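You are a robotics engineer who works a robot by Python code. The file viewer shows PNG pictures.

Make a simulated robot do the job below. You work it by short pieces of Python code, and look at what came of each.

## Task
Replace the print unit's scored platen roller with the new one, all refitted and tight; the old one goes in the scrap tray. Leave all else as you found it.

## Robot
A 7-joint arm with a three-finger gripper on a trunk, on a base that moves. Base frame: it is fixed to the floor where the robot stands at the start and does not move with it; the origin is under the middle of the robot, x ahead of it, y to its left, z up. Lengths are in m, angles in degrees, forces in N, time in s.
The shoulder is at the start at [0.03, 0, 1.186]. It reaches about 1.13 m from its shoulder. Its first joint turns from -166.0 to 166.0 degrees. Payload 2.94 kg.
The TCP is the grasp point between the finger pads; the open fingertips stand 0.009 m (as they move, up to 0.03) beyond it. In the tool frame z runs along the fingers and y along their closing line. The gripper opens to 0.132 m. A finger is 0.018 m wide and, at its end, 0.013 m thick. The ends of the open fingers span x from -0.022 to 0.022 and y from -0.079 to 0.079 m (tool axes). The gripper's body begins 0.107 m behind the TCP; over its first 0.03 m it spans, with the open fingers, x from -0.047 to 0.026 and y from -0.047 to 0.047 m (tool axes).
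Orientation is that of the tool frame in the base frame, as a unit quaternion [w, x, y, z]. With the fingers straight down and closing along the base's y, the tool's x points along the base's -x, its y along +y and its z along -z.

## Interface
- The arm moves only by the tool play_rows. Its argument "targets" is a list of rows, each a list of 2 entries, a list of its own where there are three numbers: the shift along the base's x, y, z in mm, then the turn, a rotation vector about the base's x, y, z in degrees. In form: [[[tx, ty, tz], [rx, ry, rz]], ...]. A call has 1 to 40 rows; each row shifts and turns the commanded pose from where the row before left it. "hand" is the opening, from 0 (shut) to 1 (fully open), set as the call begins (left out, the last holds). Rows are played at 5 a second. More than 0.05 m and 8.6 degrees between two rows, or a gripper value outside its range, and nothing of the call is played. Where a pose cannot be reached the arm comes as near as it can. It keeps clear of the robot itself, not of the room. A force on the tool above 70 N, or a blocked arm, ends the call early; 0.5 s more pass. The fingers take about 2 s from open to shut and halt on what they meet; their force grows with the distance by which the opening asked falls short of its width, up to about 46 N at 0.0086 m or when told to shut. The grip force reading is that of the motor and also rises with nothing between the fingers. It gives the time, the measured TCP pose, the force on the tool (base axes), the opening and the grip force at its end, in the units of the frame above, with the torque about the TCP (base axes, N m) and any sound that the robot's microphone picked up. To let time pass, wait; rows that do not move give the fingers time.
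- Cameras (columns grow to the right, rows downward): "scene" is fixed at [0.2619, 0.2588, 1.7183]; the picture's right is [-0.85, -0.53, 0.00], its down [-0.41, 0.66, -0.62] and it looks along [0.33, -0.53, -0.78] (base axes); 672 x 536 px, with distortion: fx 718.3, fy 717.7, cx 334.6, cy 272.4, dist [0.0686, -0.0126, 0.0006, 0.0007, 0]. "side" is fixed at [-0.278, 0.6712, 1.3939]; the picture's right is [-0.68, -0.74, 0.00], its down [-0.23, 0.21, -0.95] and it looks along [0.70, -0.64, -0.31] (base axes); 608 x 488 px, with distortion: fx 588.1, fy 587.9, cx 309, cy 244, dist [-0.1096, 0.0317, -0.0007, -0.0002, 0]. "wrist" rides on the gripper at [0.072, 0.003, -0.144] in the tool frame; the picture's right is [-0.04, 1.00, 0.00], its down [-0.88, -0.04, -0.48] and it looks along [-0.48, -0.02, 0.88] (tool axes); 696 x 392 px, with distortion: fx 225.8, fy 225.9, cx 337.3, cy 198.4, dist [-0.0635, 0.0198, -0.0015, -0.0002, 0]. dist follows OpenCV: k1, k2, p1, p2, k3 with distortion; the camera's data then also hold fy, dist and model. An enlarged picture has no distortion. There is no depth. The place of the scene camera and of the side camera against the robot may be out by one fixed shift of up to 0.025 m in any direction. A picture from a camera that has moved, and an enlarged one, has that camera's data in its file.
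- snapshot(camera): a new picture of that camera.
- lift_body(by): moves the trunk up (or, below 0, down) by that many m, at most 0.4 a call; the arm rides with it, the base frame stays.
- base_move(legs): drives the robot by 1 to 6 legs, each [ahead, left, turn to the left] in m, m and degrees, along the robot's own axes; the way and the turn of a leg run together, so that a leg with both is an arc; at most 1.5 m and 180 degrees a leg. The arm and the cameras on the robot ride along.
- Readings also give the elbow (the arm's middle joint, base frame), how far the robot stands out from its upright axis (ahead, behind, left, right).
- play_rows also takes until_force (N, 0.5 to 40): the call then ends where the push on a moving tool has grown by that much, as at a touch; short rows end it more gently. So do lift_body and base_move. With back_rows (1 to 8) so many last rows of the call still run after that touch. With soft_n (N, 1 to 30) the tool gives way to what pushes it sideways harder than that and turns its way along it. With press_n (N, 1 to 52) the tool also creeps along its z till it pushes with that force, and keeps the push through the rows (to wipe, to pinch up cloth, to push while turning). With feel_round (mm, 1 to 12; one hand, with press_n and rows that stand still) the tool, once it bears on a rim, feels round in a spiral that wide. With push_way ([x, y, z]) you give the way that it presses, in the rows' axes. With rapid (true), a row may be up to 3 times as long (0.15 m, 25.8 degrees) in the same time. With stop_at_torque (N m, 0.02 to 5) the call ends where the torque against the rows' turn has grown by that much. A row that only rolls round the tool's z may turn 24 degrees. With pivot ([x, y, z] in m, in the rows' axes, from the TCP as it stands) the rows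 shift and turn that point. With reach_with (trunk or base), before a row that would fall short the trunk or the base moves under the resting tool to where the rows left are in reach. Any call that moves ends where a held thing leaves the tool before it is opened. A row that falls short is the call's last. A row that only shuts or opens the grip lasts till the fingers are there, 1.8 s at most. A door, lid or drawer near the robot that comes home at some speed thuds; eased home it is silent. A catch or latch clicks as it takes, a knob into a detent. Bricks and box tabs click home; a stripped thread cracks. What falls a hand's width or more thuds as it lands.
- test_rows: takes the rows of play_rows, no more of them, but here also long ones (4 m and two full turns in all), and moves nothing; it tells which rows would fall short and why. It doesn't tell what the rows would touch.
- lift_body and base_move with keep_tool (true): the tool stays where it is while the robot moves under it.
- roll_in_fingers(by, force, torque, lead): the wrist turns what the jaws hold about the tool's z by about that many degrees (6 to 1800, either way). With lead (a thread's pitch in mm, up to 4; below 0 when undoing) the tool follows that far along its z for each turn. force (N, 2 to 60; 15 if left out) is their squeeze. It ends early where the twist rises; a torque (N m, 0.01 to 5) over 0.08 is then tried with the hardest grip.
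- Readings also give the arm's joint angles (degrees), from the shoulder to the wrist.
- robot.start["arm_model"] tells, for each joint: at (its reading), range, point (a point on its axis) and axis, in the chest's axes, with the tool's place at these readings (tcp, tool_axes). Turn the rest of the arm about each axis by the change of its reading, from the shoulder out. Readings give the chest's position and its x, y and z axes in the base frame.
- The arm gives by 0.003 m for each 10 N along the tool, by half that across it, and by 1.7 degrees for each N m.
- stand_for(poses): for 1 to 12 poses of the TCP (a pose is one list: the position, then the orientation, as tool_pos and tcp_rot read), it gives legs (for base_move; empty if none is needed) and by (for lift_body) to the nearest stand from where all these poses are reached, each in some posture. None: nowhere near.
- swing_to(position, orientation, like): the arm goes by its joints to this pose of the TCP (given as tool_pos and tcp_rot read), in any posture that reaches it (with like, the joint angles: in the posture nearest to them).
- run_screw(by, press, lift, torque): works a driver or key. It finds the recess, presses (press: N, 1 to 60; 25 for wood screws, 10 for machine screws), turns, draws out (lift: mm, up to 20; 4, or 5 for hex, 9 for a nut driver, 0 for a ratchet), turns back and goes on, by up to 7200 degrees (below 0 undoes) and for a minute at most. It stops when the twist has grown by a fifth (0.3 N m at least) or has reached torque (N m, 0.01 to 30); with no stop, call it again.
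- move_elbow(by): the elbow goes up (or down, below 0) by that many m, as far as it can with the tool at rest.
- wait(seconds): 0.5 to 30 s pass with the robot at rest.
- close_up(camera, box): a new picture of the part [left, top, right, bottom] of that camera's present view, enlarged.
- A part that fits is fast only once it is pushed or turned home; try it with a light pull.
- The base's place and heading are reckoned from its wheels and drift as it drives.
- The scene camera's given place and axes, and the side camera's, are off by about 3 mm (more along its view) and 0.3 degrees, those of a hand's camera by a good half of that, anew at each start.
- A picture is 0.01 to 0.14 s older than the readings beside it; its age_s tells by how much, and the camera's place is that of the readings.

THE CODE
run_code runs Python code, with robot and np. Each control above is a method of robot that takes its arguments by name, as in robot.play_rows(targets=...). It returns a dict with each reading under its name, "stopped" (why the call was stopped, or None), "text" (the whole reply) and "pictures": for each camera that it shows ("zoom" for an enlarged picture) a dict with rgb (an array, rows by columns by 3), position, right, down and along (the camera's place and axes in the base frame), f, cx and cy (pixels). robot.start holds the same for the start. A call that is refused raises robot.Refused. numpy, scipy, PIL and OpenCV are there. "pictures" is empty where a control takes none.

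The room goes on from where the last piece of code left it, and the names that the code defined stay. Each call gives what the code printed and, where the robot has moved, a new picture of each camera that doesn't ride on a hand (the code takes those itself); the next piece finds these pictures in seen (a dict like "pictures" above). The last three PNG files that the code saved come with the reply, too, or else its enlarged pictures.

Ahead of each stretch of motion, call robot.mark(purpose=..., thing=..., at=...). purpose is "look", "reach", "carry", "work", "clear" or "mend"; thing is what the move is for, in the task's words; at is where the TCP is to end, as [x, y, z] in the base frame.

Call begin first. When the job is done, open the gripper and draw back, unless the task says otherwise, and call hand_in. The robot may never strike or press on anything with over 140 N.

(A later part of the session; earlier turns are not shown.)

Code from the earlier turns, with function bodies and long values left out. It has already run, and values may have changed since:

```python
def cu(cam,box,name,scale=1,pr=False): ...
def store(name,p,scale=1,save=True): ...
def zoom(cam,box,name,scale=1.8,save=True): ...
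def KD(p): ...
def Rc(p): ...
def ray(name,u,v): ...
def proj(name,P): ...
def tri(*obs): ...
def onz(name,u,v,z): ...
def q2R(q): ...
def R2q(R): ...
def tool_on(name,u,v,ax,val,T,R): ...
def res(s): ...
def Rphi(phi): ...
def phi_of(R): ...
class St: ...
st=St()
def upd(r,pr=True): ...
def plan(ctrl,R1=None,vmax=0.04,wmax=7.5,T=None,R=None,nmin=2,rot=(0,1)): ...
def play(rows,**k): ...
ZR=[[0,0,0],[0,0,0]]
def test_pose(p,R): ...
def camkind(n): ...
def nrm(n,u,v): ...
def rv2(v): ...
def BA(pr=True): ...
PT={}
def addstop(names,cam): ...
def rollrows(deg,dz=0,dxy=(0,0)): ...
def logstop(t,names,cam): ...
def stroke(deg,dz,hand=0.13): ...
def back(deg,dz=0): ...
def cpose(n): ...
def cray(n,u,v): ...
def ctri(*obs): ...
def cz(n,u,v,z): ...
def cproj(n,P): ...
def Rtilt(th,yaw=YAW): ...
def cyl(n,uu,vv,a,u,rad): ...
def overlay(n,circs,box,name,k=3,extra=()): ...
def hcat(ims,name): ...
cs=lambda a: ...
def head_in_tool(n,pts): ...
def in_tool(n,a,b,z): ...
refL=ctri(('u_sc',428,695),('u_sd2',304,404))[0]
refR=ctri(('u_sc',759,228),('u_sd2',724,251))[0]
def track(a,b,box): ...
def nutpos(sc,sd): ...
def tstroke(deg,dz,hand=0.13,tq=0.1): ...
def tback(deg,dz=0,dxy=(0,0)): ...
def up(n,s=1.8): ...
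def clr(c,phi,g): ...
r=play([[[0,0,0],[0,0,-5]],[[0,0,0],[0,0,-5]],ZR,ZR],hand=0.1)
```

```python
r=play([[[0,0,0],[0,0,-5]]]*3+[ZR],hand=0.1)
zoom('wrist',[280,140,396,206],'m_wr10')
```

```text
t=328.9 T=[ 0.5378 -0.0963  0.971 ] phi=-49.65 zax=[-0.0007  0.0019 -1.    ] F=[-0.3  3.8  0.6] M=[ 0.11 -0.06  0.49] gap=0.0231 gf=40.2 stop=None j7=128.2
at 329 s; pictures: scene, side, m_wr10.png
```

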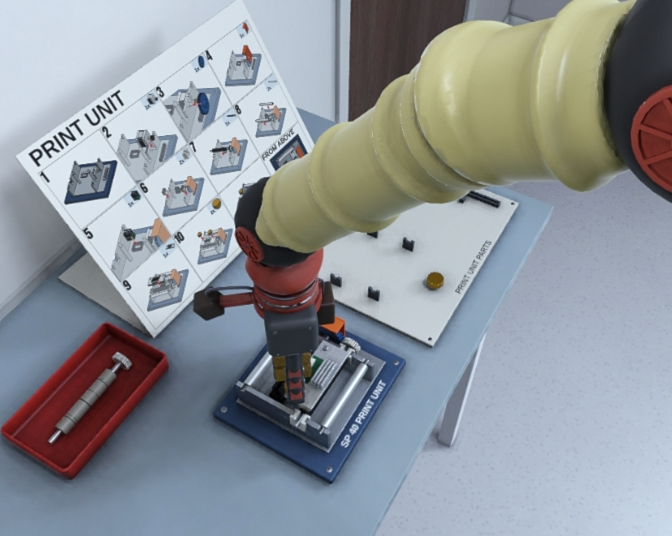

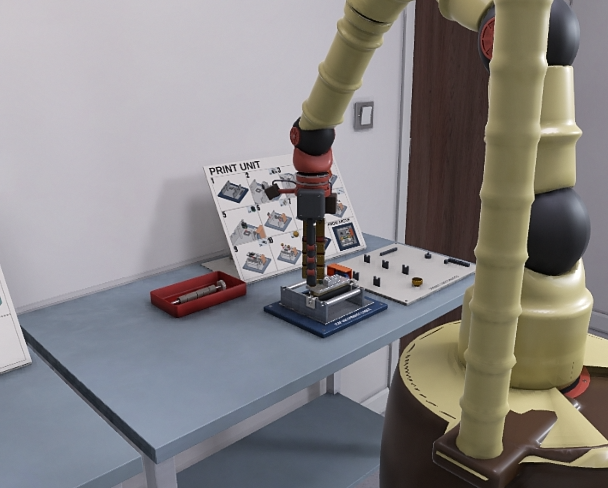

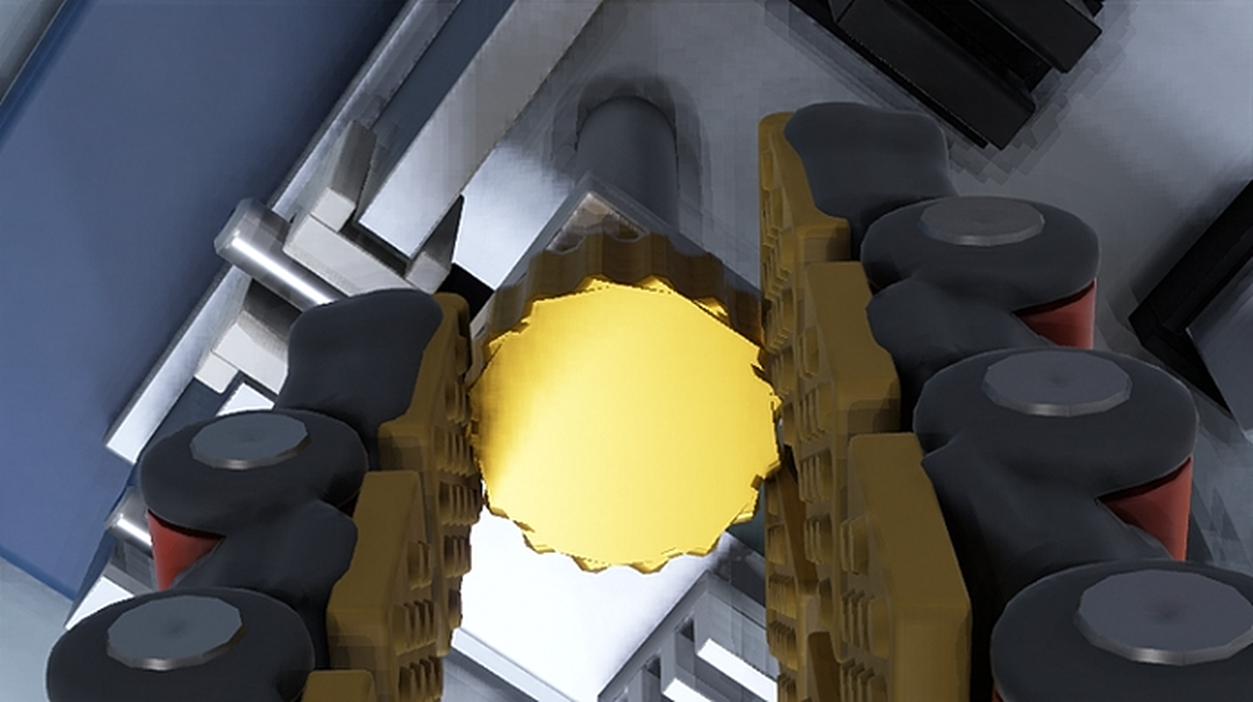

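```python
print(st.last['text'])
pk=np.array([0.4864,-0.3833,0.9072])
robot.mark(purpose="clear", thing="left thumb nut", at=[0.5378,-0.0963,0.99])
r=play([ZR],hand=0.25)
hov=pk+[0,0,0.014]
rows=plan([[st.T[0],st.T[1],1.02],[st.T[0],st.T[1],1.06],[hov[0],hov[1],1.06],[hov[0],hov[1],1.0],hov],Rphi(100),vmax=0.035,wmax=8.3,rot=(0.05,0.97))
X=st.T+np.cumsum([x[0] for x in rows],axis=0)/1000
print(len(rows)); print(np.round(np.c_[X,np.cumsum([x[1][2] for x in rows])],4))
t=robot.test_rows(targets=rows); print(t['text'])
```

```text
clock: 328.9
tool_pos: [0.5378, -0.0963, 0.971]
tcp_rot: [-0.001, 0.939, 0.345, 0.0]
ft_force: [-0.3, 3.8, 0.6]
ft_torque: [0.11, -0.06, 0.49]
finger_gap: 0.0231
grasp_force: 40.2
joint angles: [11.1, 9.3, 35.1, 96.9, 0.4, 38.6, 128.2]
elbow: [0.2472, -0.0417, 1.5399]
joints allow a turn about the tool's z of: [40.0, -300.0]
trunk travel left (down, up): [-0.25, 0.29]
robot x, y, heading: [-0.0015, -0.0002, -0.0]
stands out: [0.621, 0.27, 0.27, 0.27]
chest position: [0.0044, -0.0005, 1.1855]
chest axes: [[1.0, 0.0002, -0.0044], [-0.0002, 1.0, -0.0007], [0.0044, 0.0007, 1.0]]
t=329.8 T=[ 0.5382 -0.099   0.9717] phi=-50.23 zax=[-0.0075 -0.0027 -1.    ] F=[-0.4  0.6 -0.7] M=[-0.02 -0.02  0.01] gap=0.0326 gf=0.0 stop=None j7=129.5
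23
[[  0.5382  -0.099    0.9755   0.    ]
 [  0.5381  -0.0997   0.9869   0.    ]
 [  0.5369  -0.1062   1.0045   6.1036]
 [  0.5344  -0.1198   1.0174  14.0304]
 [  0.5313  -0.1366   1.0257  21.9572]
 [  0.5281  -0.1545   1.0312  29.884 ]
 [  0.5247  -0.1729   1.0348  37.8108]
 [  0.5214  -0.1915   1.0369  45.7376]
 [  0.5179  -0.2102   1.0379  53.6644]
 [  0.5145  -0.2289   1.0379  61.5912]
 [  0.5111  -0.2476   1.0368  69.518 ]
 [  0.5077  -0.2662   1.0347  77.4448]
 [  0.5044  -0.2846   1.0316  85.3716]
 [  0.5011  -0.3028   1.0271  93.2984]
 [  0.4978  -0.3206   1.0212 101.2252]
 [  0.4947  -0.3376   1.0134 109.152 ]
 [  0.4919  -0.3533   1.0031 117.0788]
 [  0.4894  -0.3667   0.9898 125.0056]
 [  0.4877  -0.3763   0.9736 132.9324]
 [  0.4867  -0.3814   0.9553 140.8592]
 [  0.4864  -0.3831   0.9364 148.7859]
 [  0.4864  -0.3833   0.925  150.2286]
 [  0.4864  -0.3833   0.9212 150.2286]]
every row is in reach
at 330 s; pictures: scene, side
```

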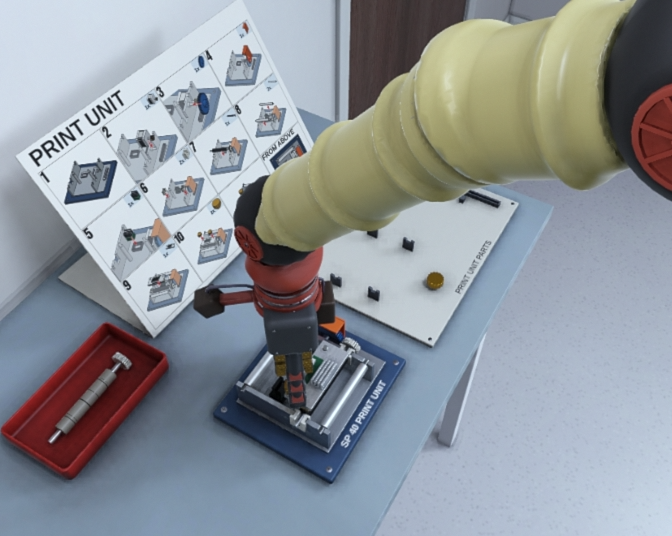

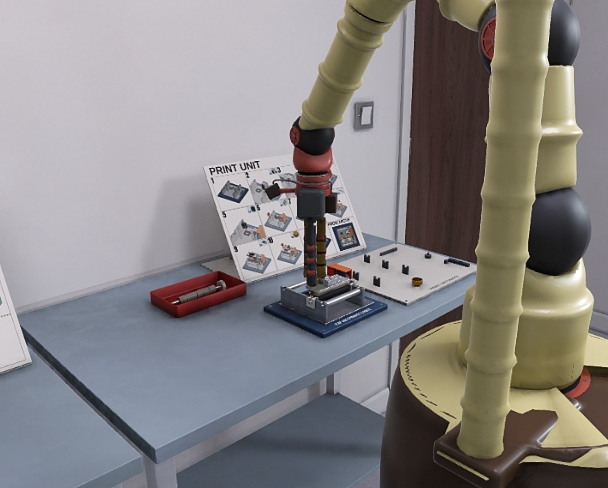

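```python
robot.mark(purpose="reach", thing="right thumb nut", at=[float(x) for x in pk])
r=play(rows,hand=0.27)
zoom('wrist',[280,125,396,191],'r_wr1')
zoom('side',[295,255,365,311],'r_sd1')
zoom('side',[395,262,445,302],'r_sd2')
```

```text
t=335.5 T=[ 0.4872 -0.3837  0.921 ] phi=100.10 zax=[-0.0042  0.0016 -1.    ] F=[-0.3  0.   0.7] M=[0. 0. 0.] gap=0.0359 gf=0.1 stop=None j7=-50.3
at 336 s; pictures: scene, side, r_wr1.png, r_sd1.png, r_sd2.png
```

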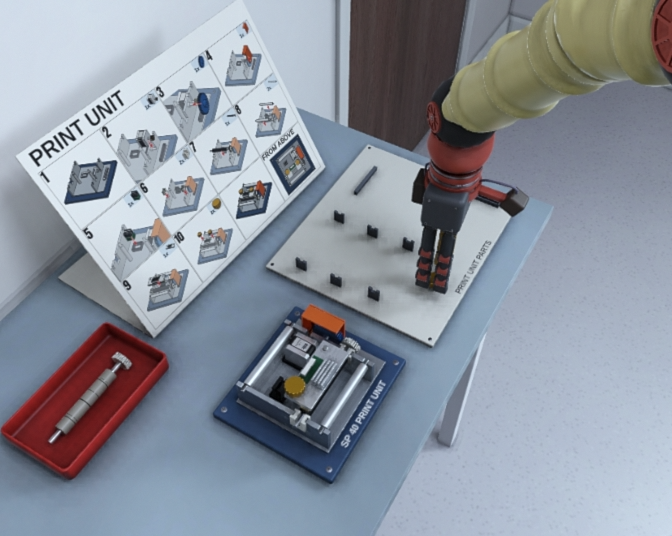

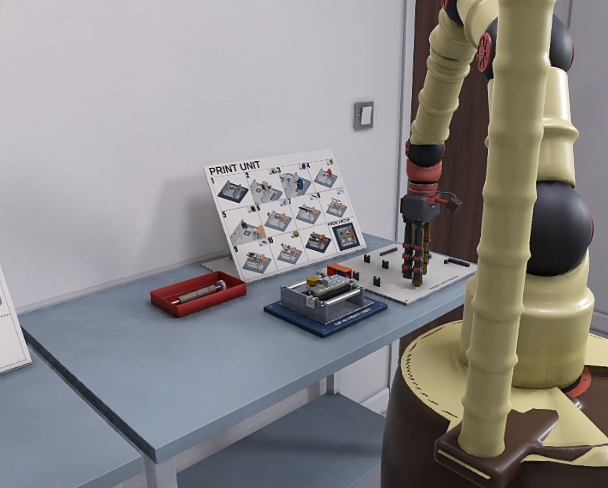

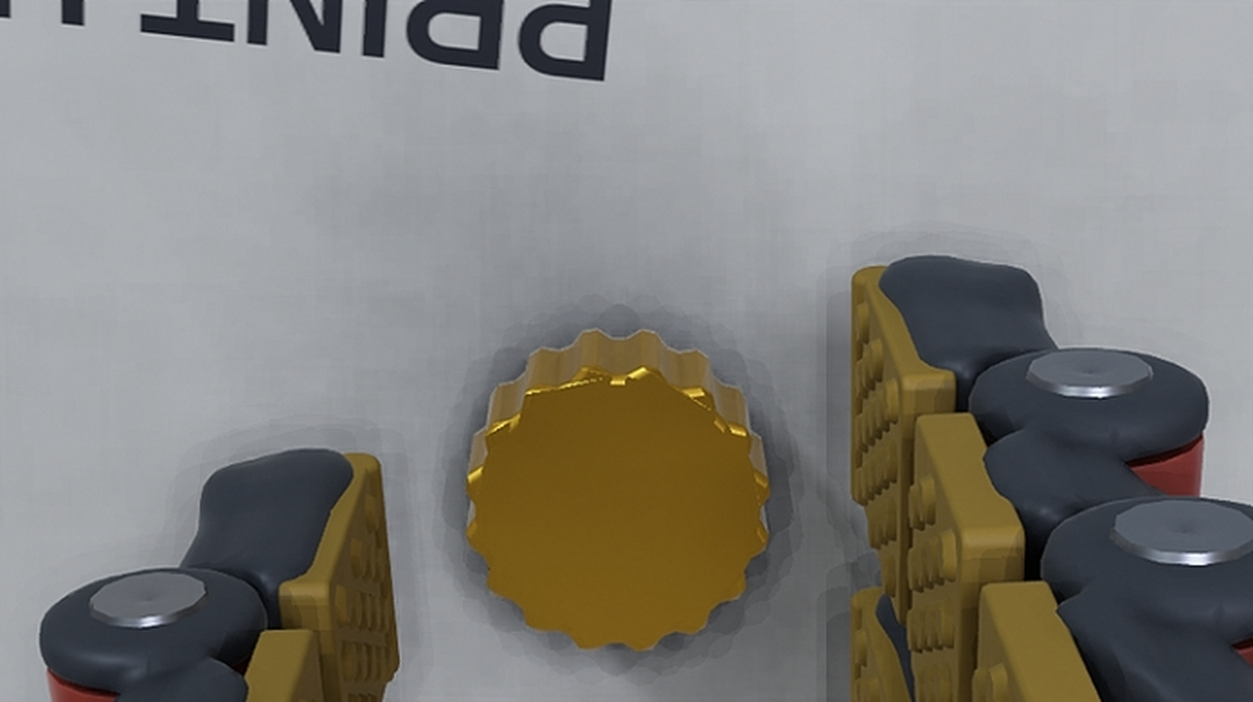

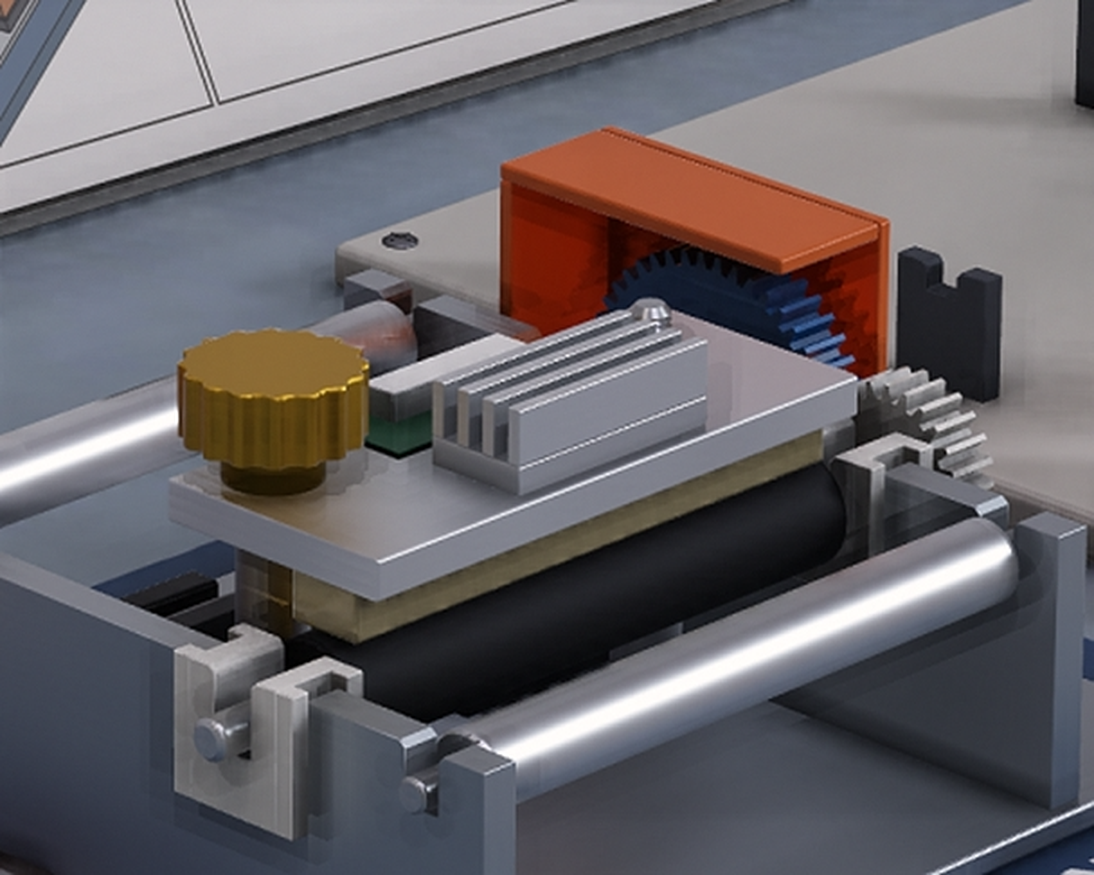

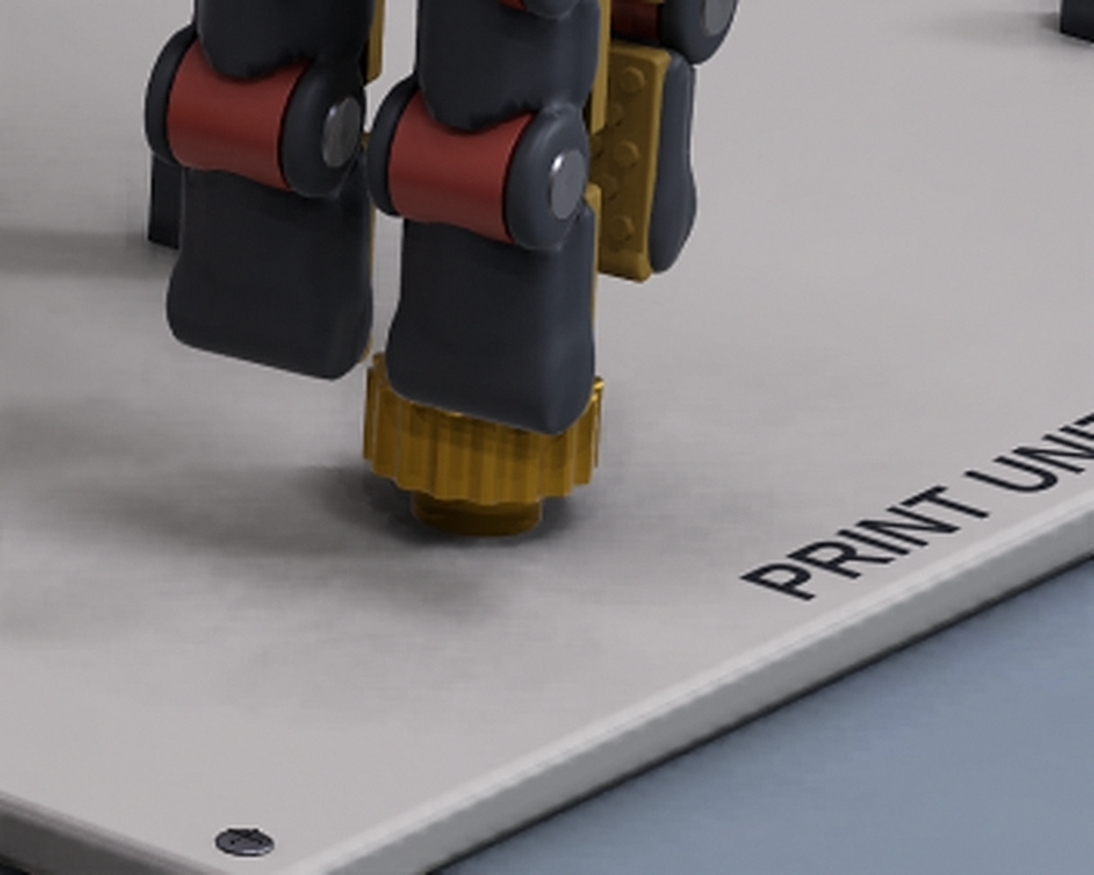

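```python
p=in_tool('r_wr1',618.5,508,0.0384); print(p*1000, st.T+st.R@p)
d=st.R@(p-np.array([0,0.0003,0.0250])); print(d*1000)
assert np.linalg.norm(d[:2])<0.003
rows=[[list(map(float,d*1000*w)),[0,0,0]] for w in (0.4,0.4,0.2)]
r=play(rows,hand=0.27)
zoom('wrist',[280,140,396,206],'r_wr2')
```

```text
[ 0.3675 -0.0528 38.4   ] [ 0.4867 -0.3838  0.8826]
[ -0.3557  -0.3898 -13.3993]
t=336.5 T=[ 0.4856 -0.3835  0.9058] phi=100.10 zax=[-0.0043  0.0036 -1.    ] F=[-1.1  0.9 -0.2] M=[0.01 0.02 0.01] gap=0.0359 gf=0.1 stop=None j7=-50.5
at 337 s; pictures: scene, side, r_wr2.png
```

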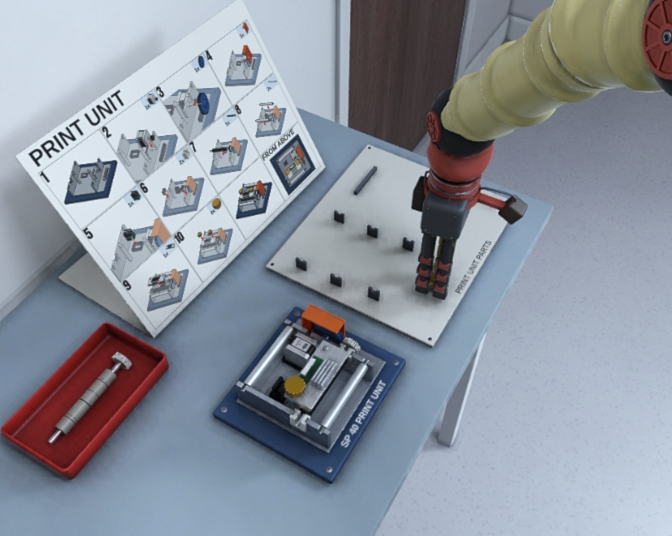

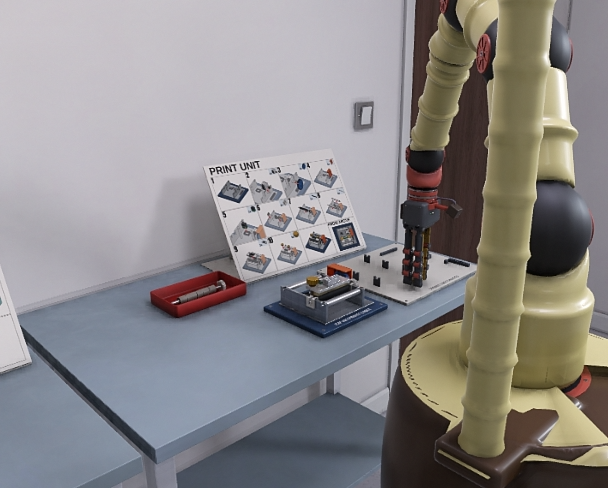

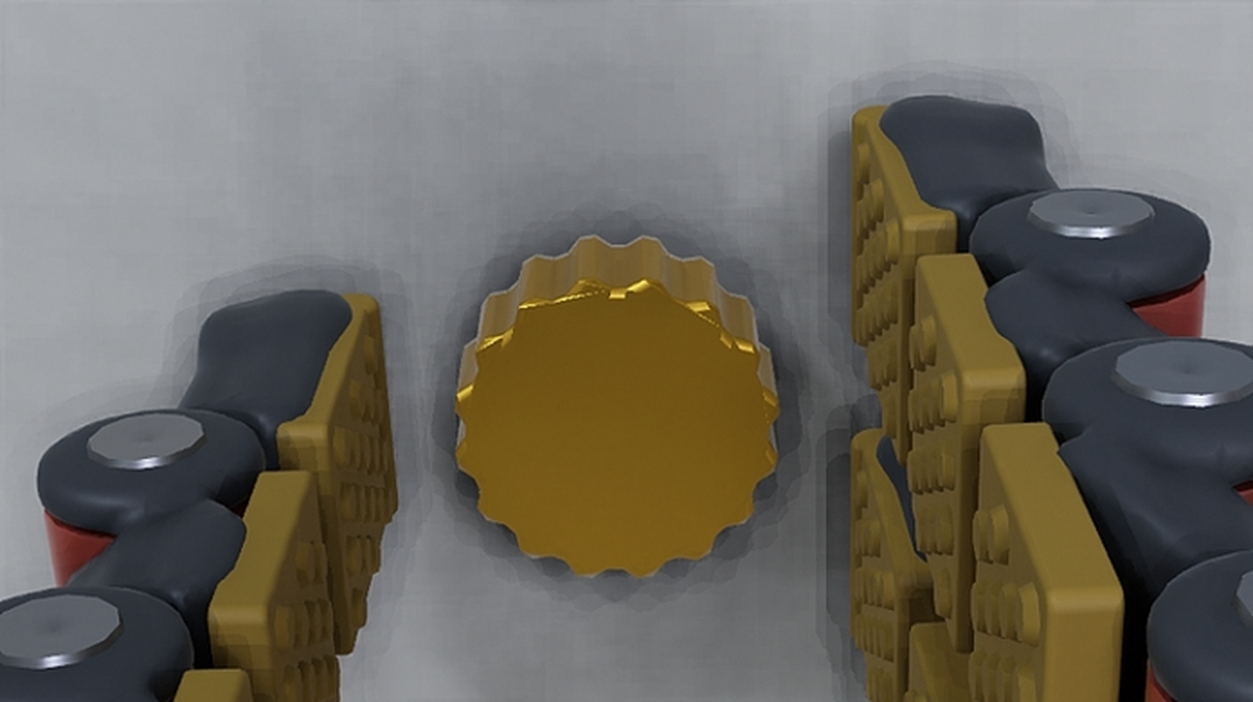

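```python
p=in_tool('r_wr2',617.5,427.5,0.0234); print(p*1000)
d=st.R@(p-np.array([0,0.0003,0.0250])); print(d*1000)
r=play([[list(map(float,d*1000)),[0,0,0]],ZR],hand=0.12)
if r['grasp_force']<20: r=play([ZR],hand=0.12)
zoom('wrist',[280,140,396,206],'r_wr3')
```

```text
[ 0.0304 -0.0764 23.4   ]
[ 0.043  -0.3817  1.5985]
t=337.3 T=[ 0.4872 -0.3837  0.9082] phi=100.10 zax=[-0.0043  0.0036 -1.    ] F=[ 0.7 -0.4  0.2] M=[0.03 0.02 0.03] gap=0.0236 gf=18.8 stop=None j7=-50.4
t=338.3 T=[ 0.4866 -0.3832  0.9076] phi=100.10 zax=[-0.0022  0.0018 -1.    ] F=[-1.   0.4 -0.1] M=[ 0.    0.02 -0.01] gap=0.0231 gf=27.8 stop=None j7=-50.2
at 338 s; pictures: scene, side, r_wr3.png
```

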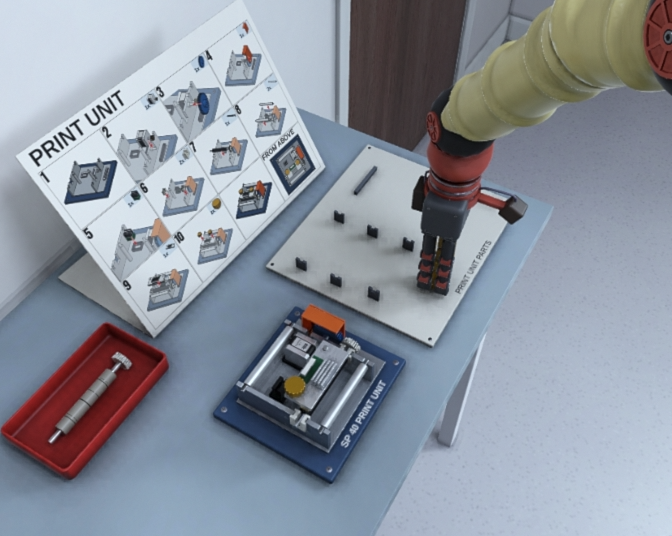

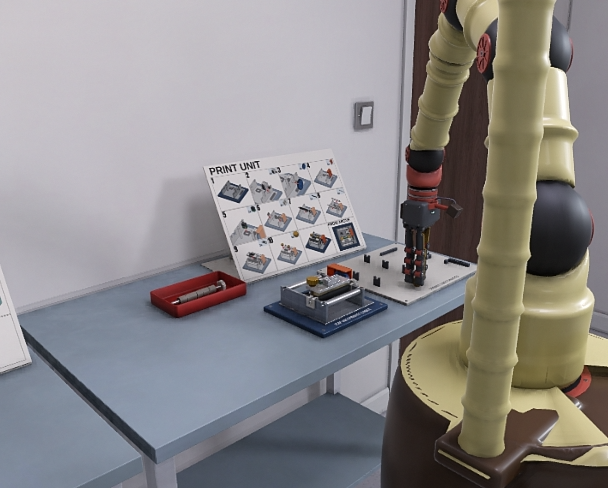

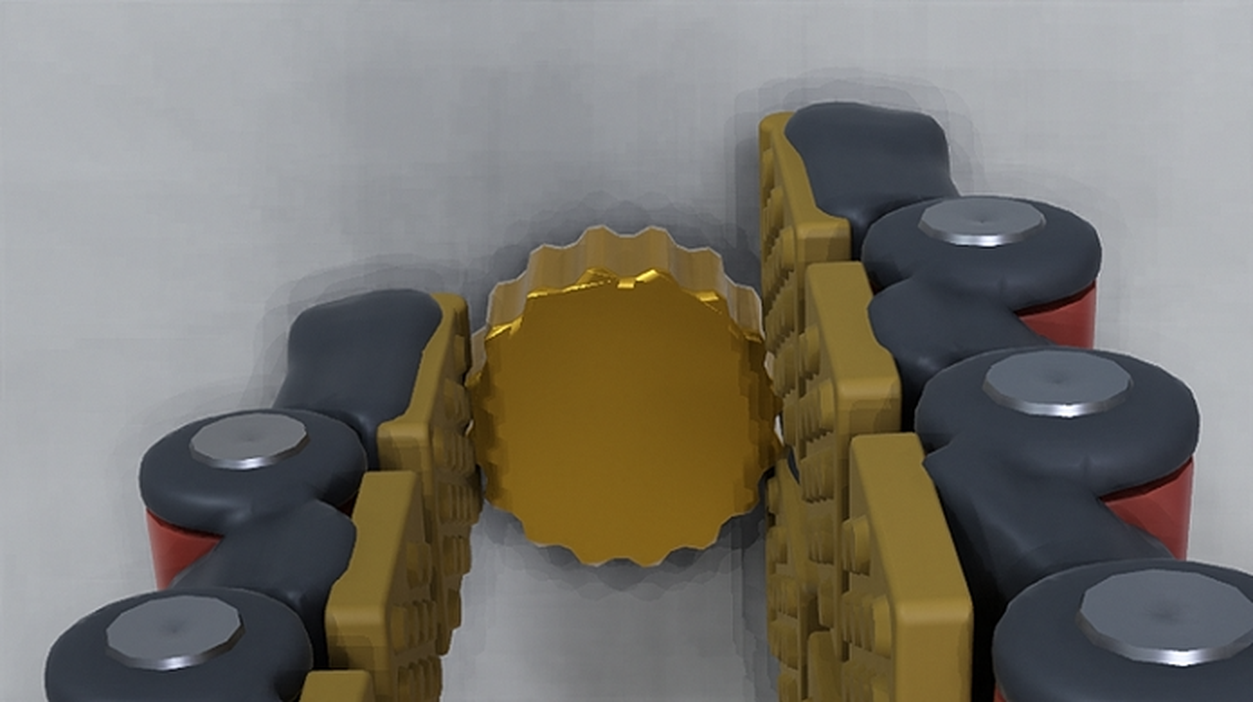

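```python
tg=np.array([0.5405,-0.1701,0.981])
rows=plan([[st.T[0],st.T[1],0.99],[st.T[0]+0.01,st.T[1]+0.04,1.04],[tg[0],tg[1],1.04],[tg[0],tg[1],1.01],tg],Rphi(215),vmax=0.03,wmax=8.3,rot=(0.03,0.95))
X=st.T+np.cumsum([x[0] for x in rows],axis=0)/1000
print(len(rows)); print(np.round(np.c_[X,np.cumsum([x[1][2] for x in rows])],4))
t=robot.test_rows(targets=rows); print(t['text'])
assert 'every row' in t['text'] and all(x[2]>0.99 for x in X if -0.25<x[1]<-0.173)
robot.mark(purpose="carry", thing="right thumb nut", at=[0.5405,-0.1701,0.977])
r=play(rows)
zoom('side',[305,245,355,285],'r_sd4')
zoom('scene',[300,318,350,358],'r_sc4')
zoom('wrist',[280,140,396,206],'r_wr4')
```

```text
18
[[  0.4866  -0.3832   0.9115   0.    ]
 [  0.4868  -0.3825   0.9233   2.658 ]
 [  0.4876  -0.3792   0.9426  10.6639]
 [  0.4893  -0.3723   0.9609  18.6699]
 [  0.492   -0.3617   0.9772  26.6759]
 [  0.4955  -0.3478   0.9906  34.6818]
 [  0.4996  -0.3318   1.0012  42.6878]
 [  0.5039  -0.3145   1.0094  50.6938]
 [  0.5085  -0.2963   1.0154  58.6997]
 [  0.5132  -0.2777   1.0196  66.7057]
 [  0.518   -0.2588   1.022   74.7116]
 [  0.5228  -0.2398   1.0228  82.7176]
 [  0.5277  -0.2208   1.0217  90.7236]
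 [  0.5324  -0.202    1.0183  98.7295]
 [  0.5369  -0.1844   1.0109 106.7355]
 [  0.54    -0.172    0.9965 114.7415]
 [  0.5405  -0.1701   0.9849 114.9016]
 [  0.5405  -0.1701   0.981  114.9016]]
every row is in reach
t=342.5 T=[ 0.5414 -0.1702  0.981 ] phi=-145.18 zax=[-0.0027 -0.0008 -1.    ] F=[0.  0.4 0.6] M=[-0.01  0.    0.01] gap=0.0231 gf=28.2 stop=None j7=-143.1
at 343 s; pictures: scene, side, r_sd4.png, r_sc4.png, r_wr4.png
```

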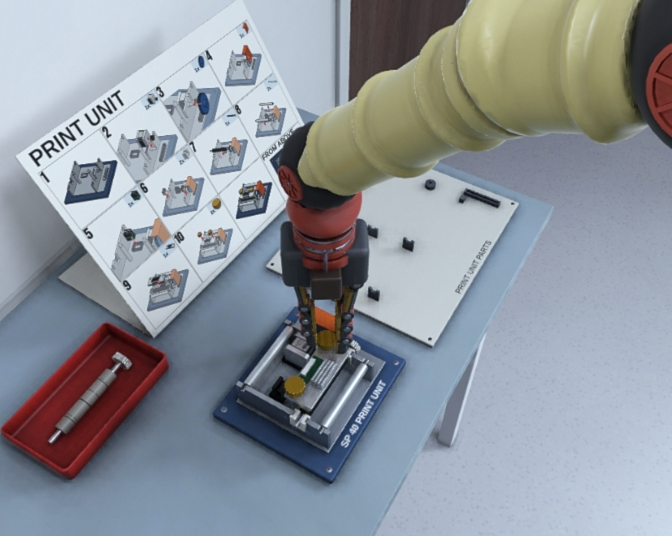

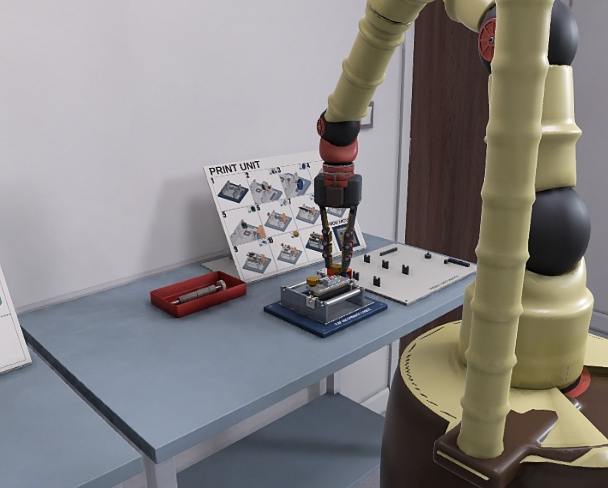

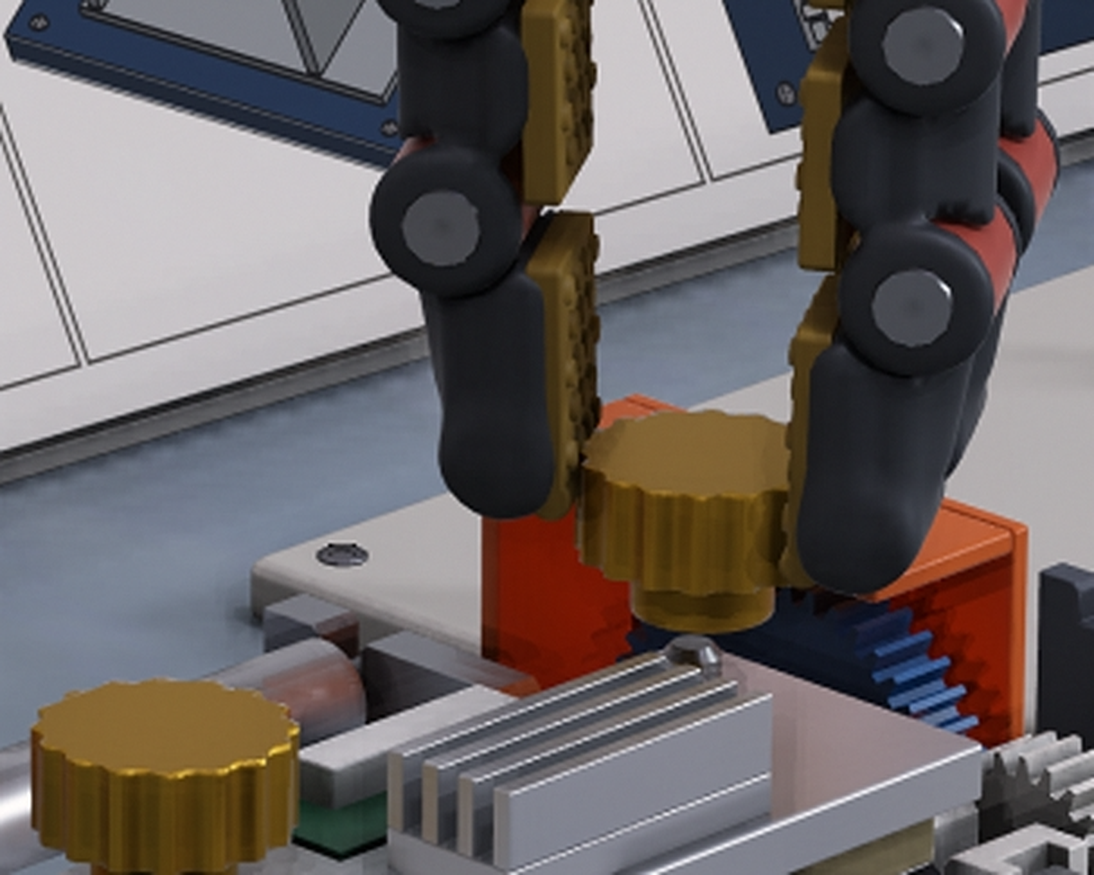

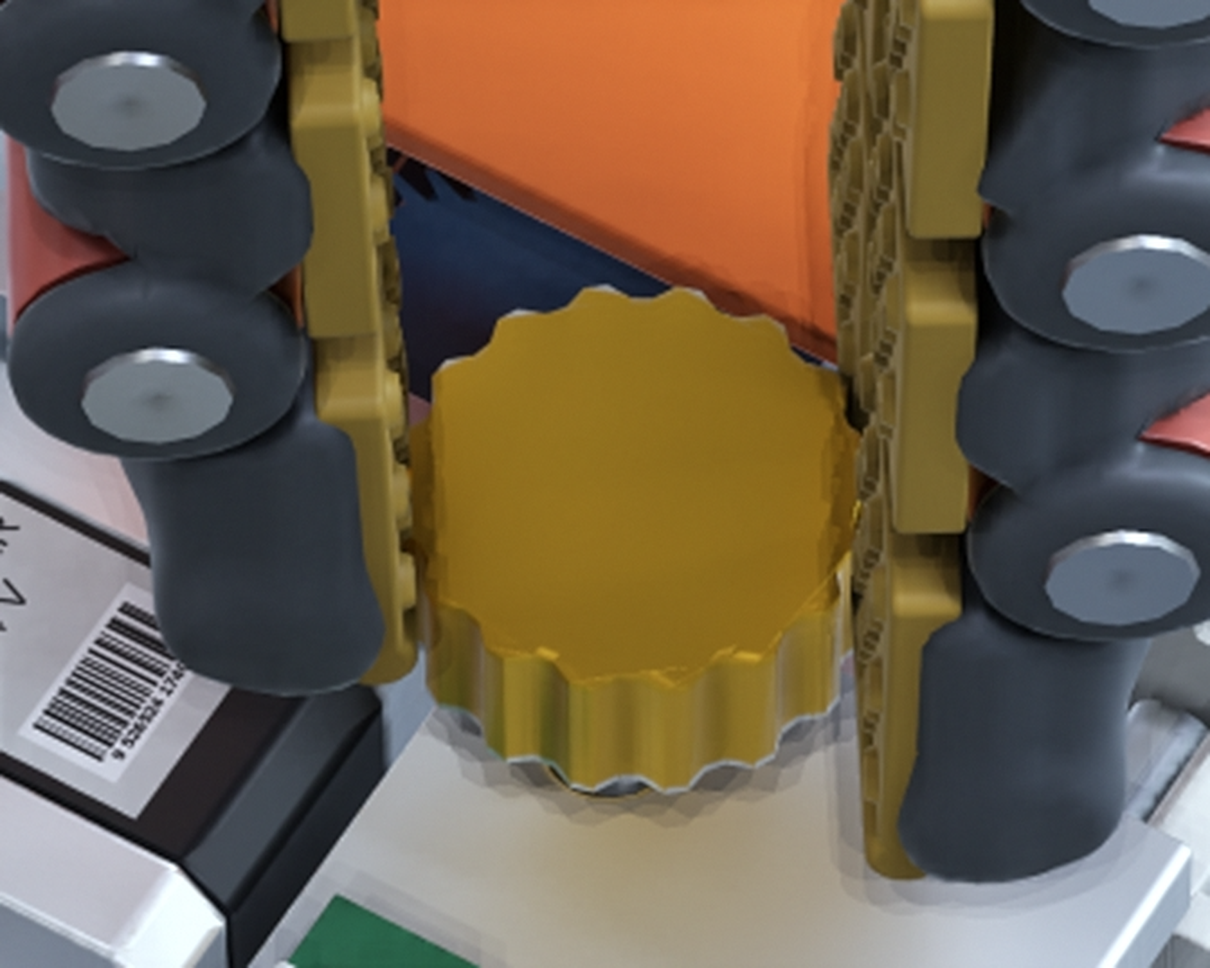

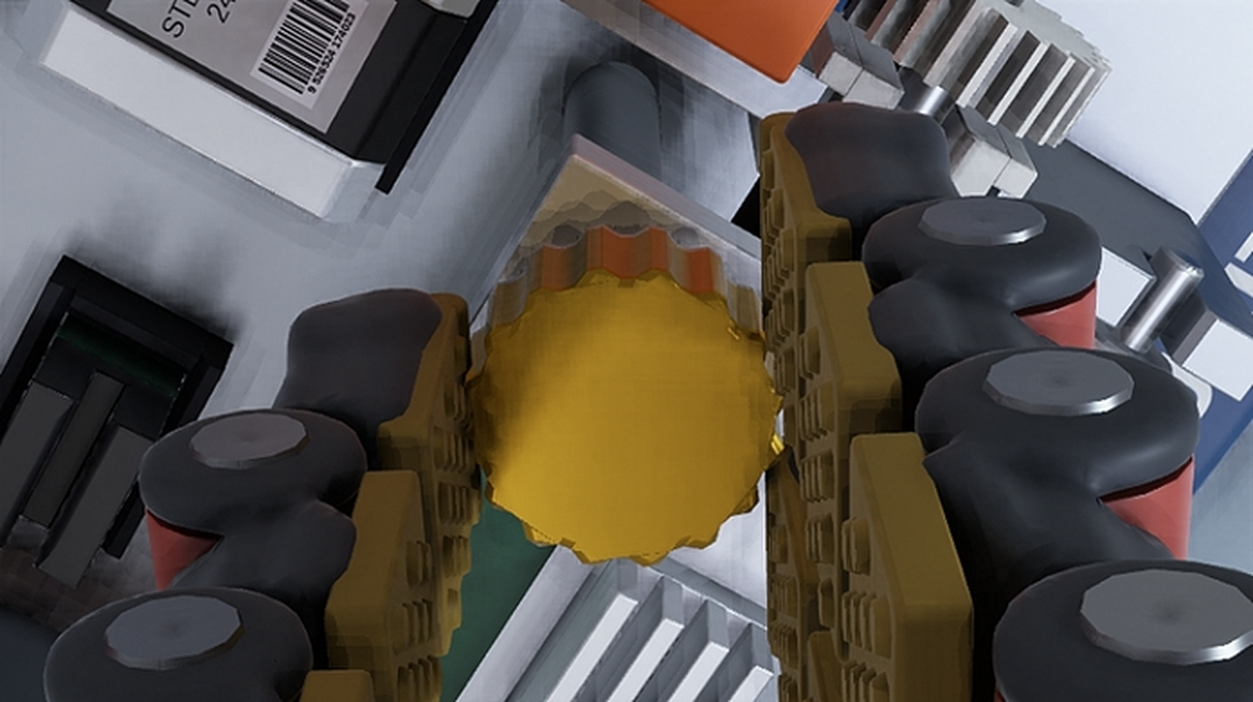

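```python
P,e=ctri(('r_sc4',636,487),('r_sd4',704,453)); print(P,e,(refR-P)*1000)
print('stud proj',cproj('r_sd4',PT['studR']),cproj('r_sd4',refR),cproj('r_sd4',refL))
print('left now',cz('r_sd4',165,727,0.9473))
```

```text
[ 0.5388 -0.1695  0.9564] [0.06 0.06] [ 1.8849 -0.6639 -9.1485]
stud proj [694.951  643.3502] [694.4078 534.9859] [165.3906 727.9907]
left now [ 0.5387 -0.098   0.9473]
at 343 s; pictures: none, as the robot has not moved
```

```python
r=play([[[1.8,-0.6,-1.0],[0,0,0]],[[0,0,-1.3],[0,0,0]],ZR])
zoom('side',[305,245,355,285],'r_sd5')
zoom('scene',[300,318,350,358],'r_sc5')
def nutposR(sc,sd):
    a,qa=track('r_sc4',sc,(440,300,830,780)); b,qb=track('r_sd4',sd,(600,420,790,610))
    P,e=ctri((sc,636+a[0],487+a[1]),(sd,704+b[0],453+b[1])); return P,e,qa,qb
o=nutposR('r_sc5','r_sd5'); print(o,(refR-o[0])*1000)
```

```text
t=343.3 T=[ 0.5424 -0.1707  0.9791] phi=-145.28 zax=[-0.0027 -0.0008 -1.    ] F=[1.  1.5 0.3] M=[-0.01 -0.01 -0.03] gap=0.0231 gf=28.3 stop=None j7=-143.0
(array([ 0.5411, -0.1697,  0.9545]), array([0.06, 0.06]), np.float32(0.9602541), np.float32(0.9906103)) [-0.4302 -0.4831 -7.2052]
at 343 s; pictures: scene, side, r_sd5.png, r_sc5.png
```

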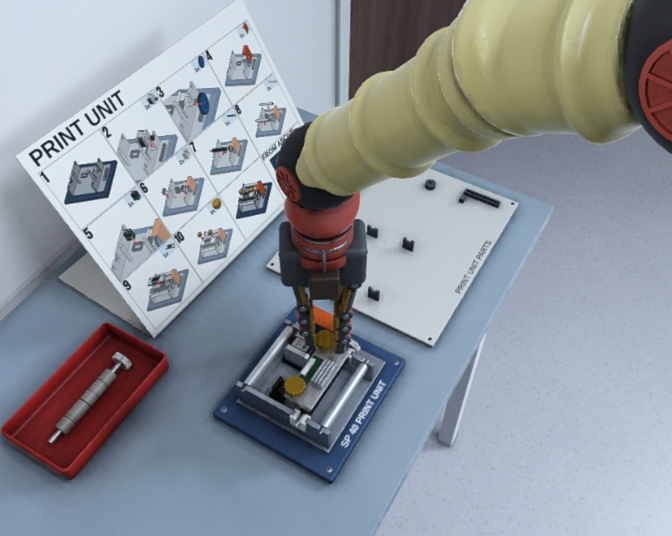

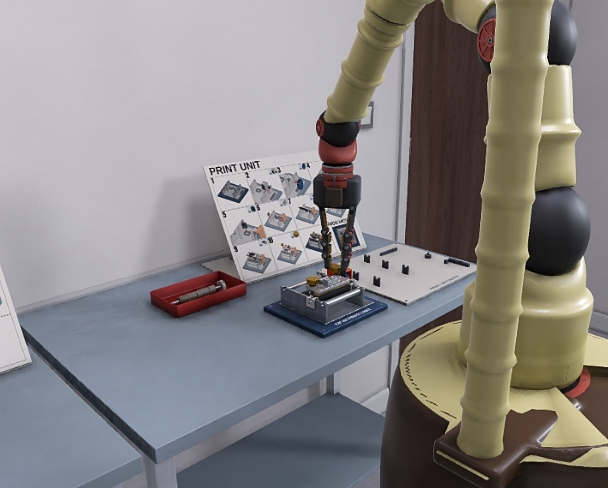

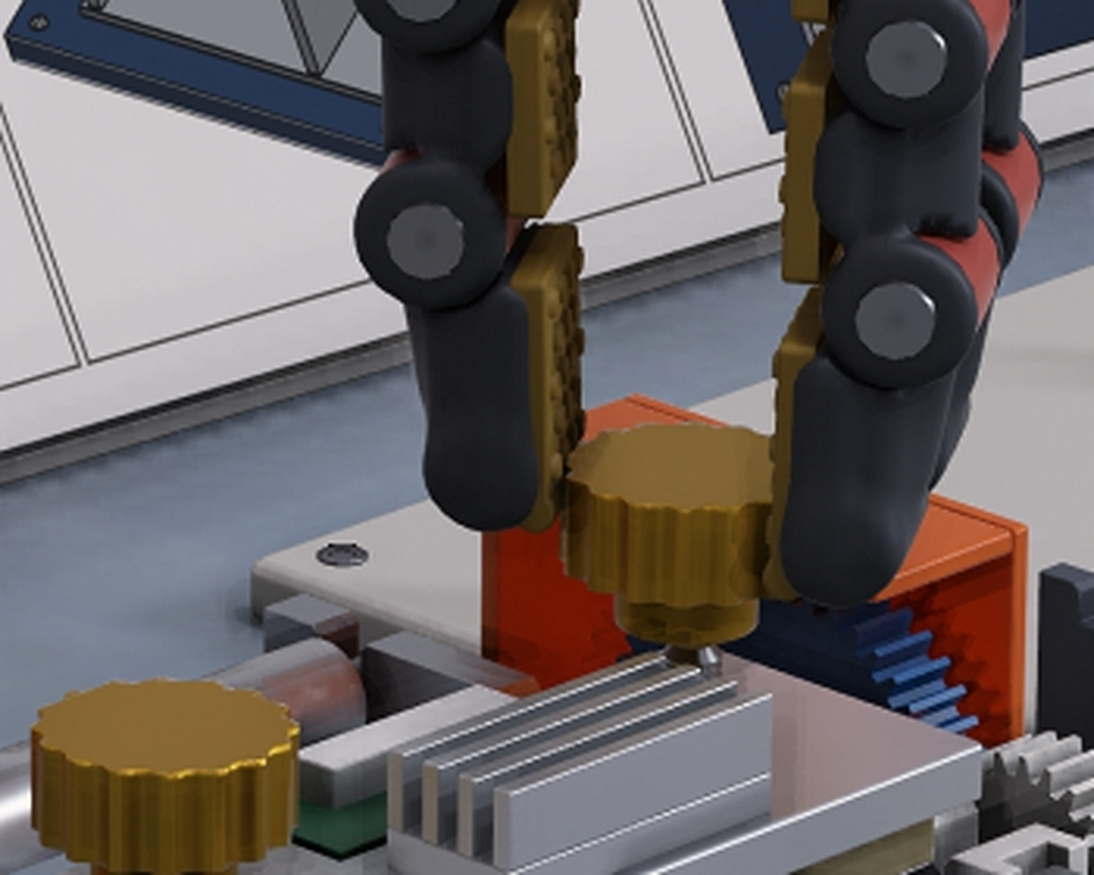

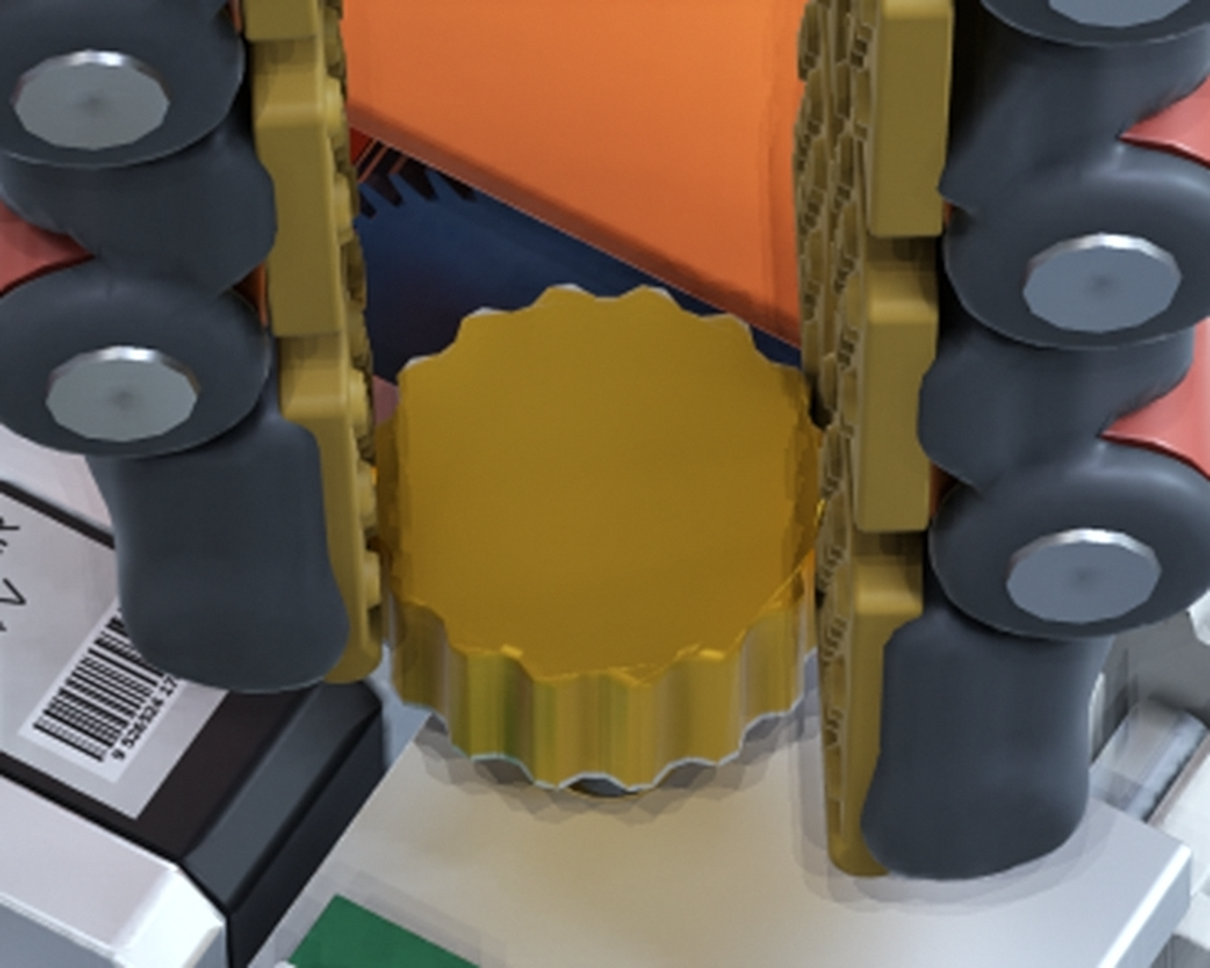

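```python
r=play([[[-0.5,-0.45,-0.5],[0,0,0]]]+[[[0,0,-0.8],[0,0,0]]]*5,until_force=3)
zoom('side',[305,245,355,285],'r_sd6')
zoom('scene',[300,318,350,358],'r_sc6',save=False)
zoom('wrist',[280,140,396,206],'r_wr6')
o=nutposR('r_sc6','r_sd6'); print(o,(refR-o[0])*1000)
```

```text
t=344.7 T=[ 0.5414 -0.1701  0.9761] phi=-145.18 zax=[-0.0027 -0.0008 -1.    ] F=[-3.3 -0.4  0.9] M=[ 0.03 -0.05  0.01] gap=0.0231 gf=27.6 stop=stopped in row 4: the force on the tool changed by as much as was asked; the commanded pose now lies on the row's line, as far along as the tool got j7=-143.1
(array([ 0.5403, -0.1695,  0.9517]), array([0.05, 0.05]), np.float32(0.8420368), np.float32(0.95114005)) [ 0.4289 -0.6949 -4.42  ]
at 345 s; pictures: scene, side, r_sd6.png, r_wr6.png
```

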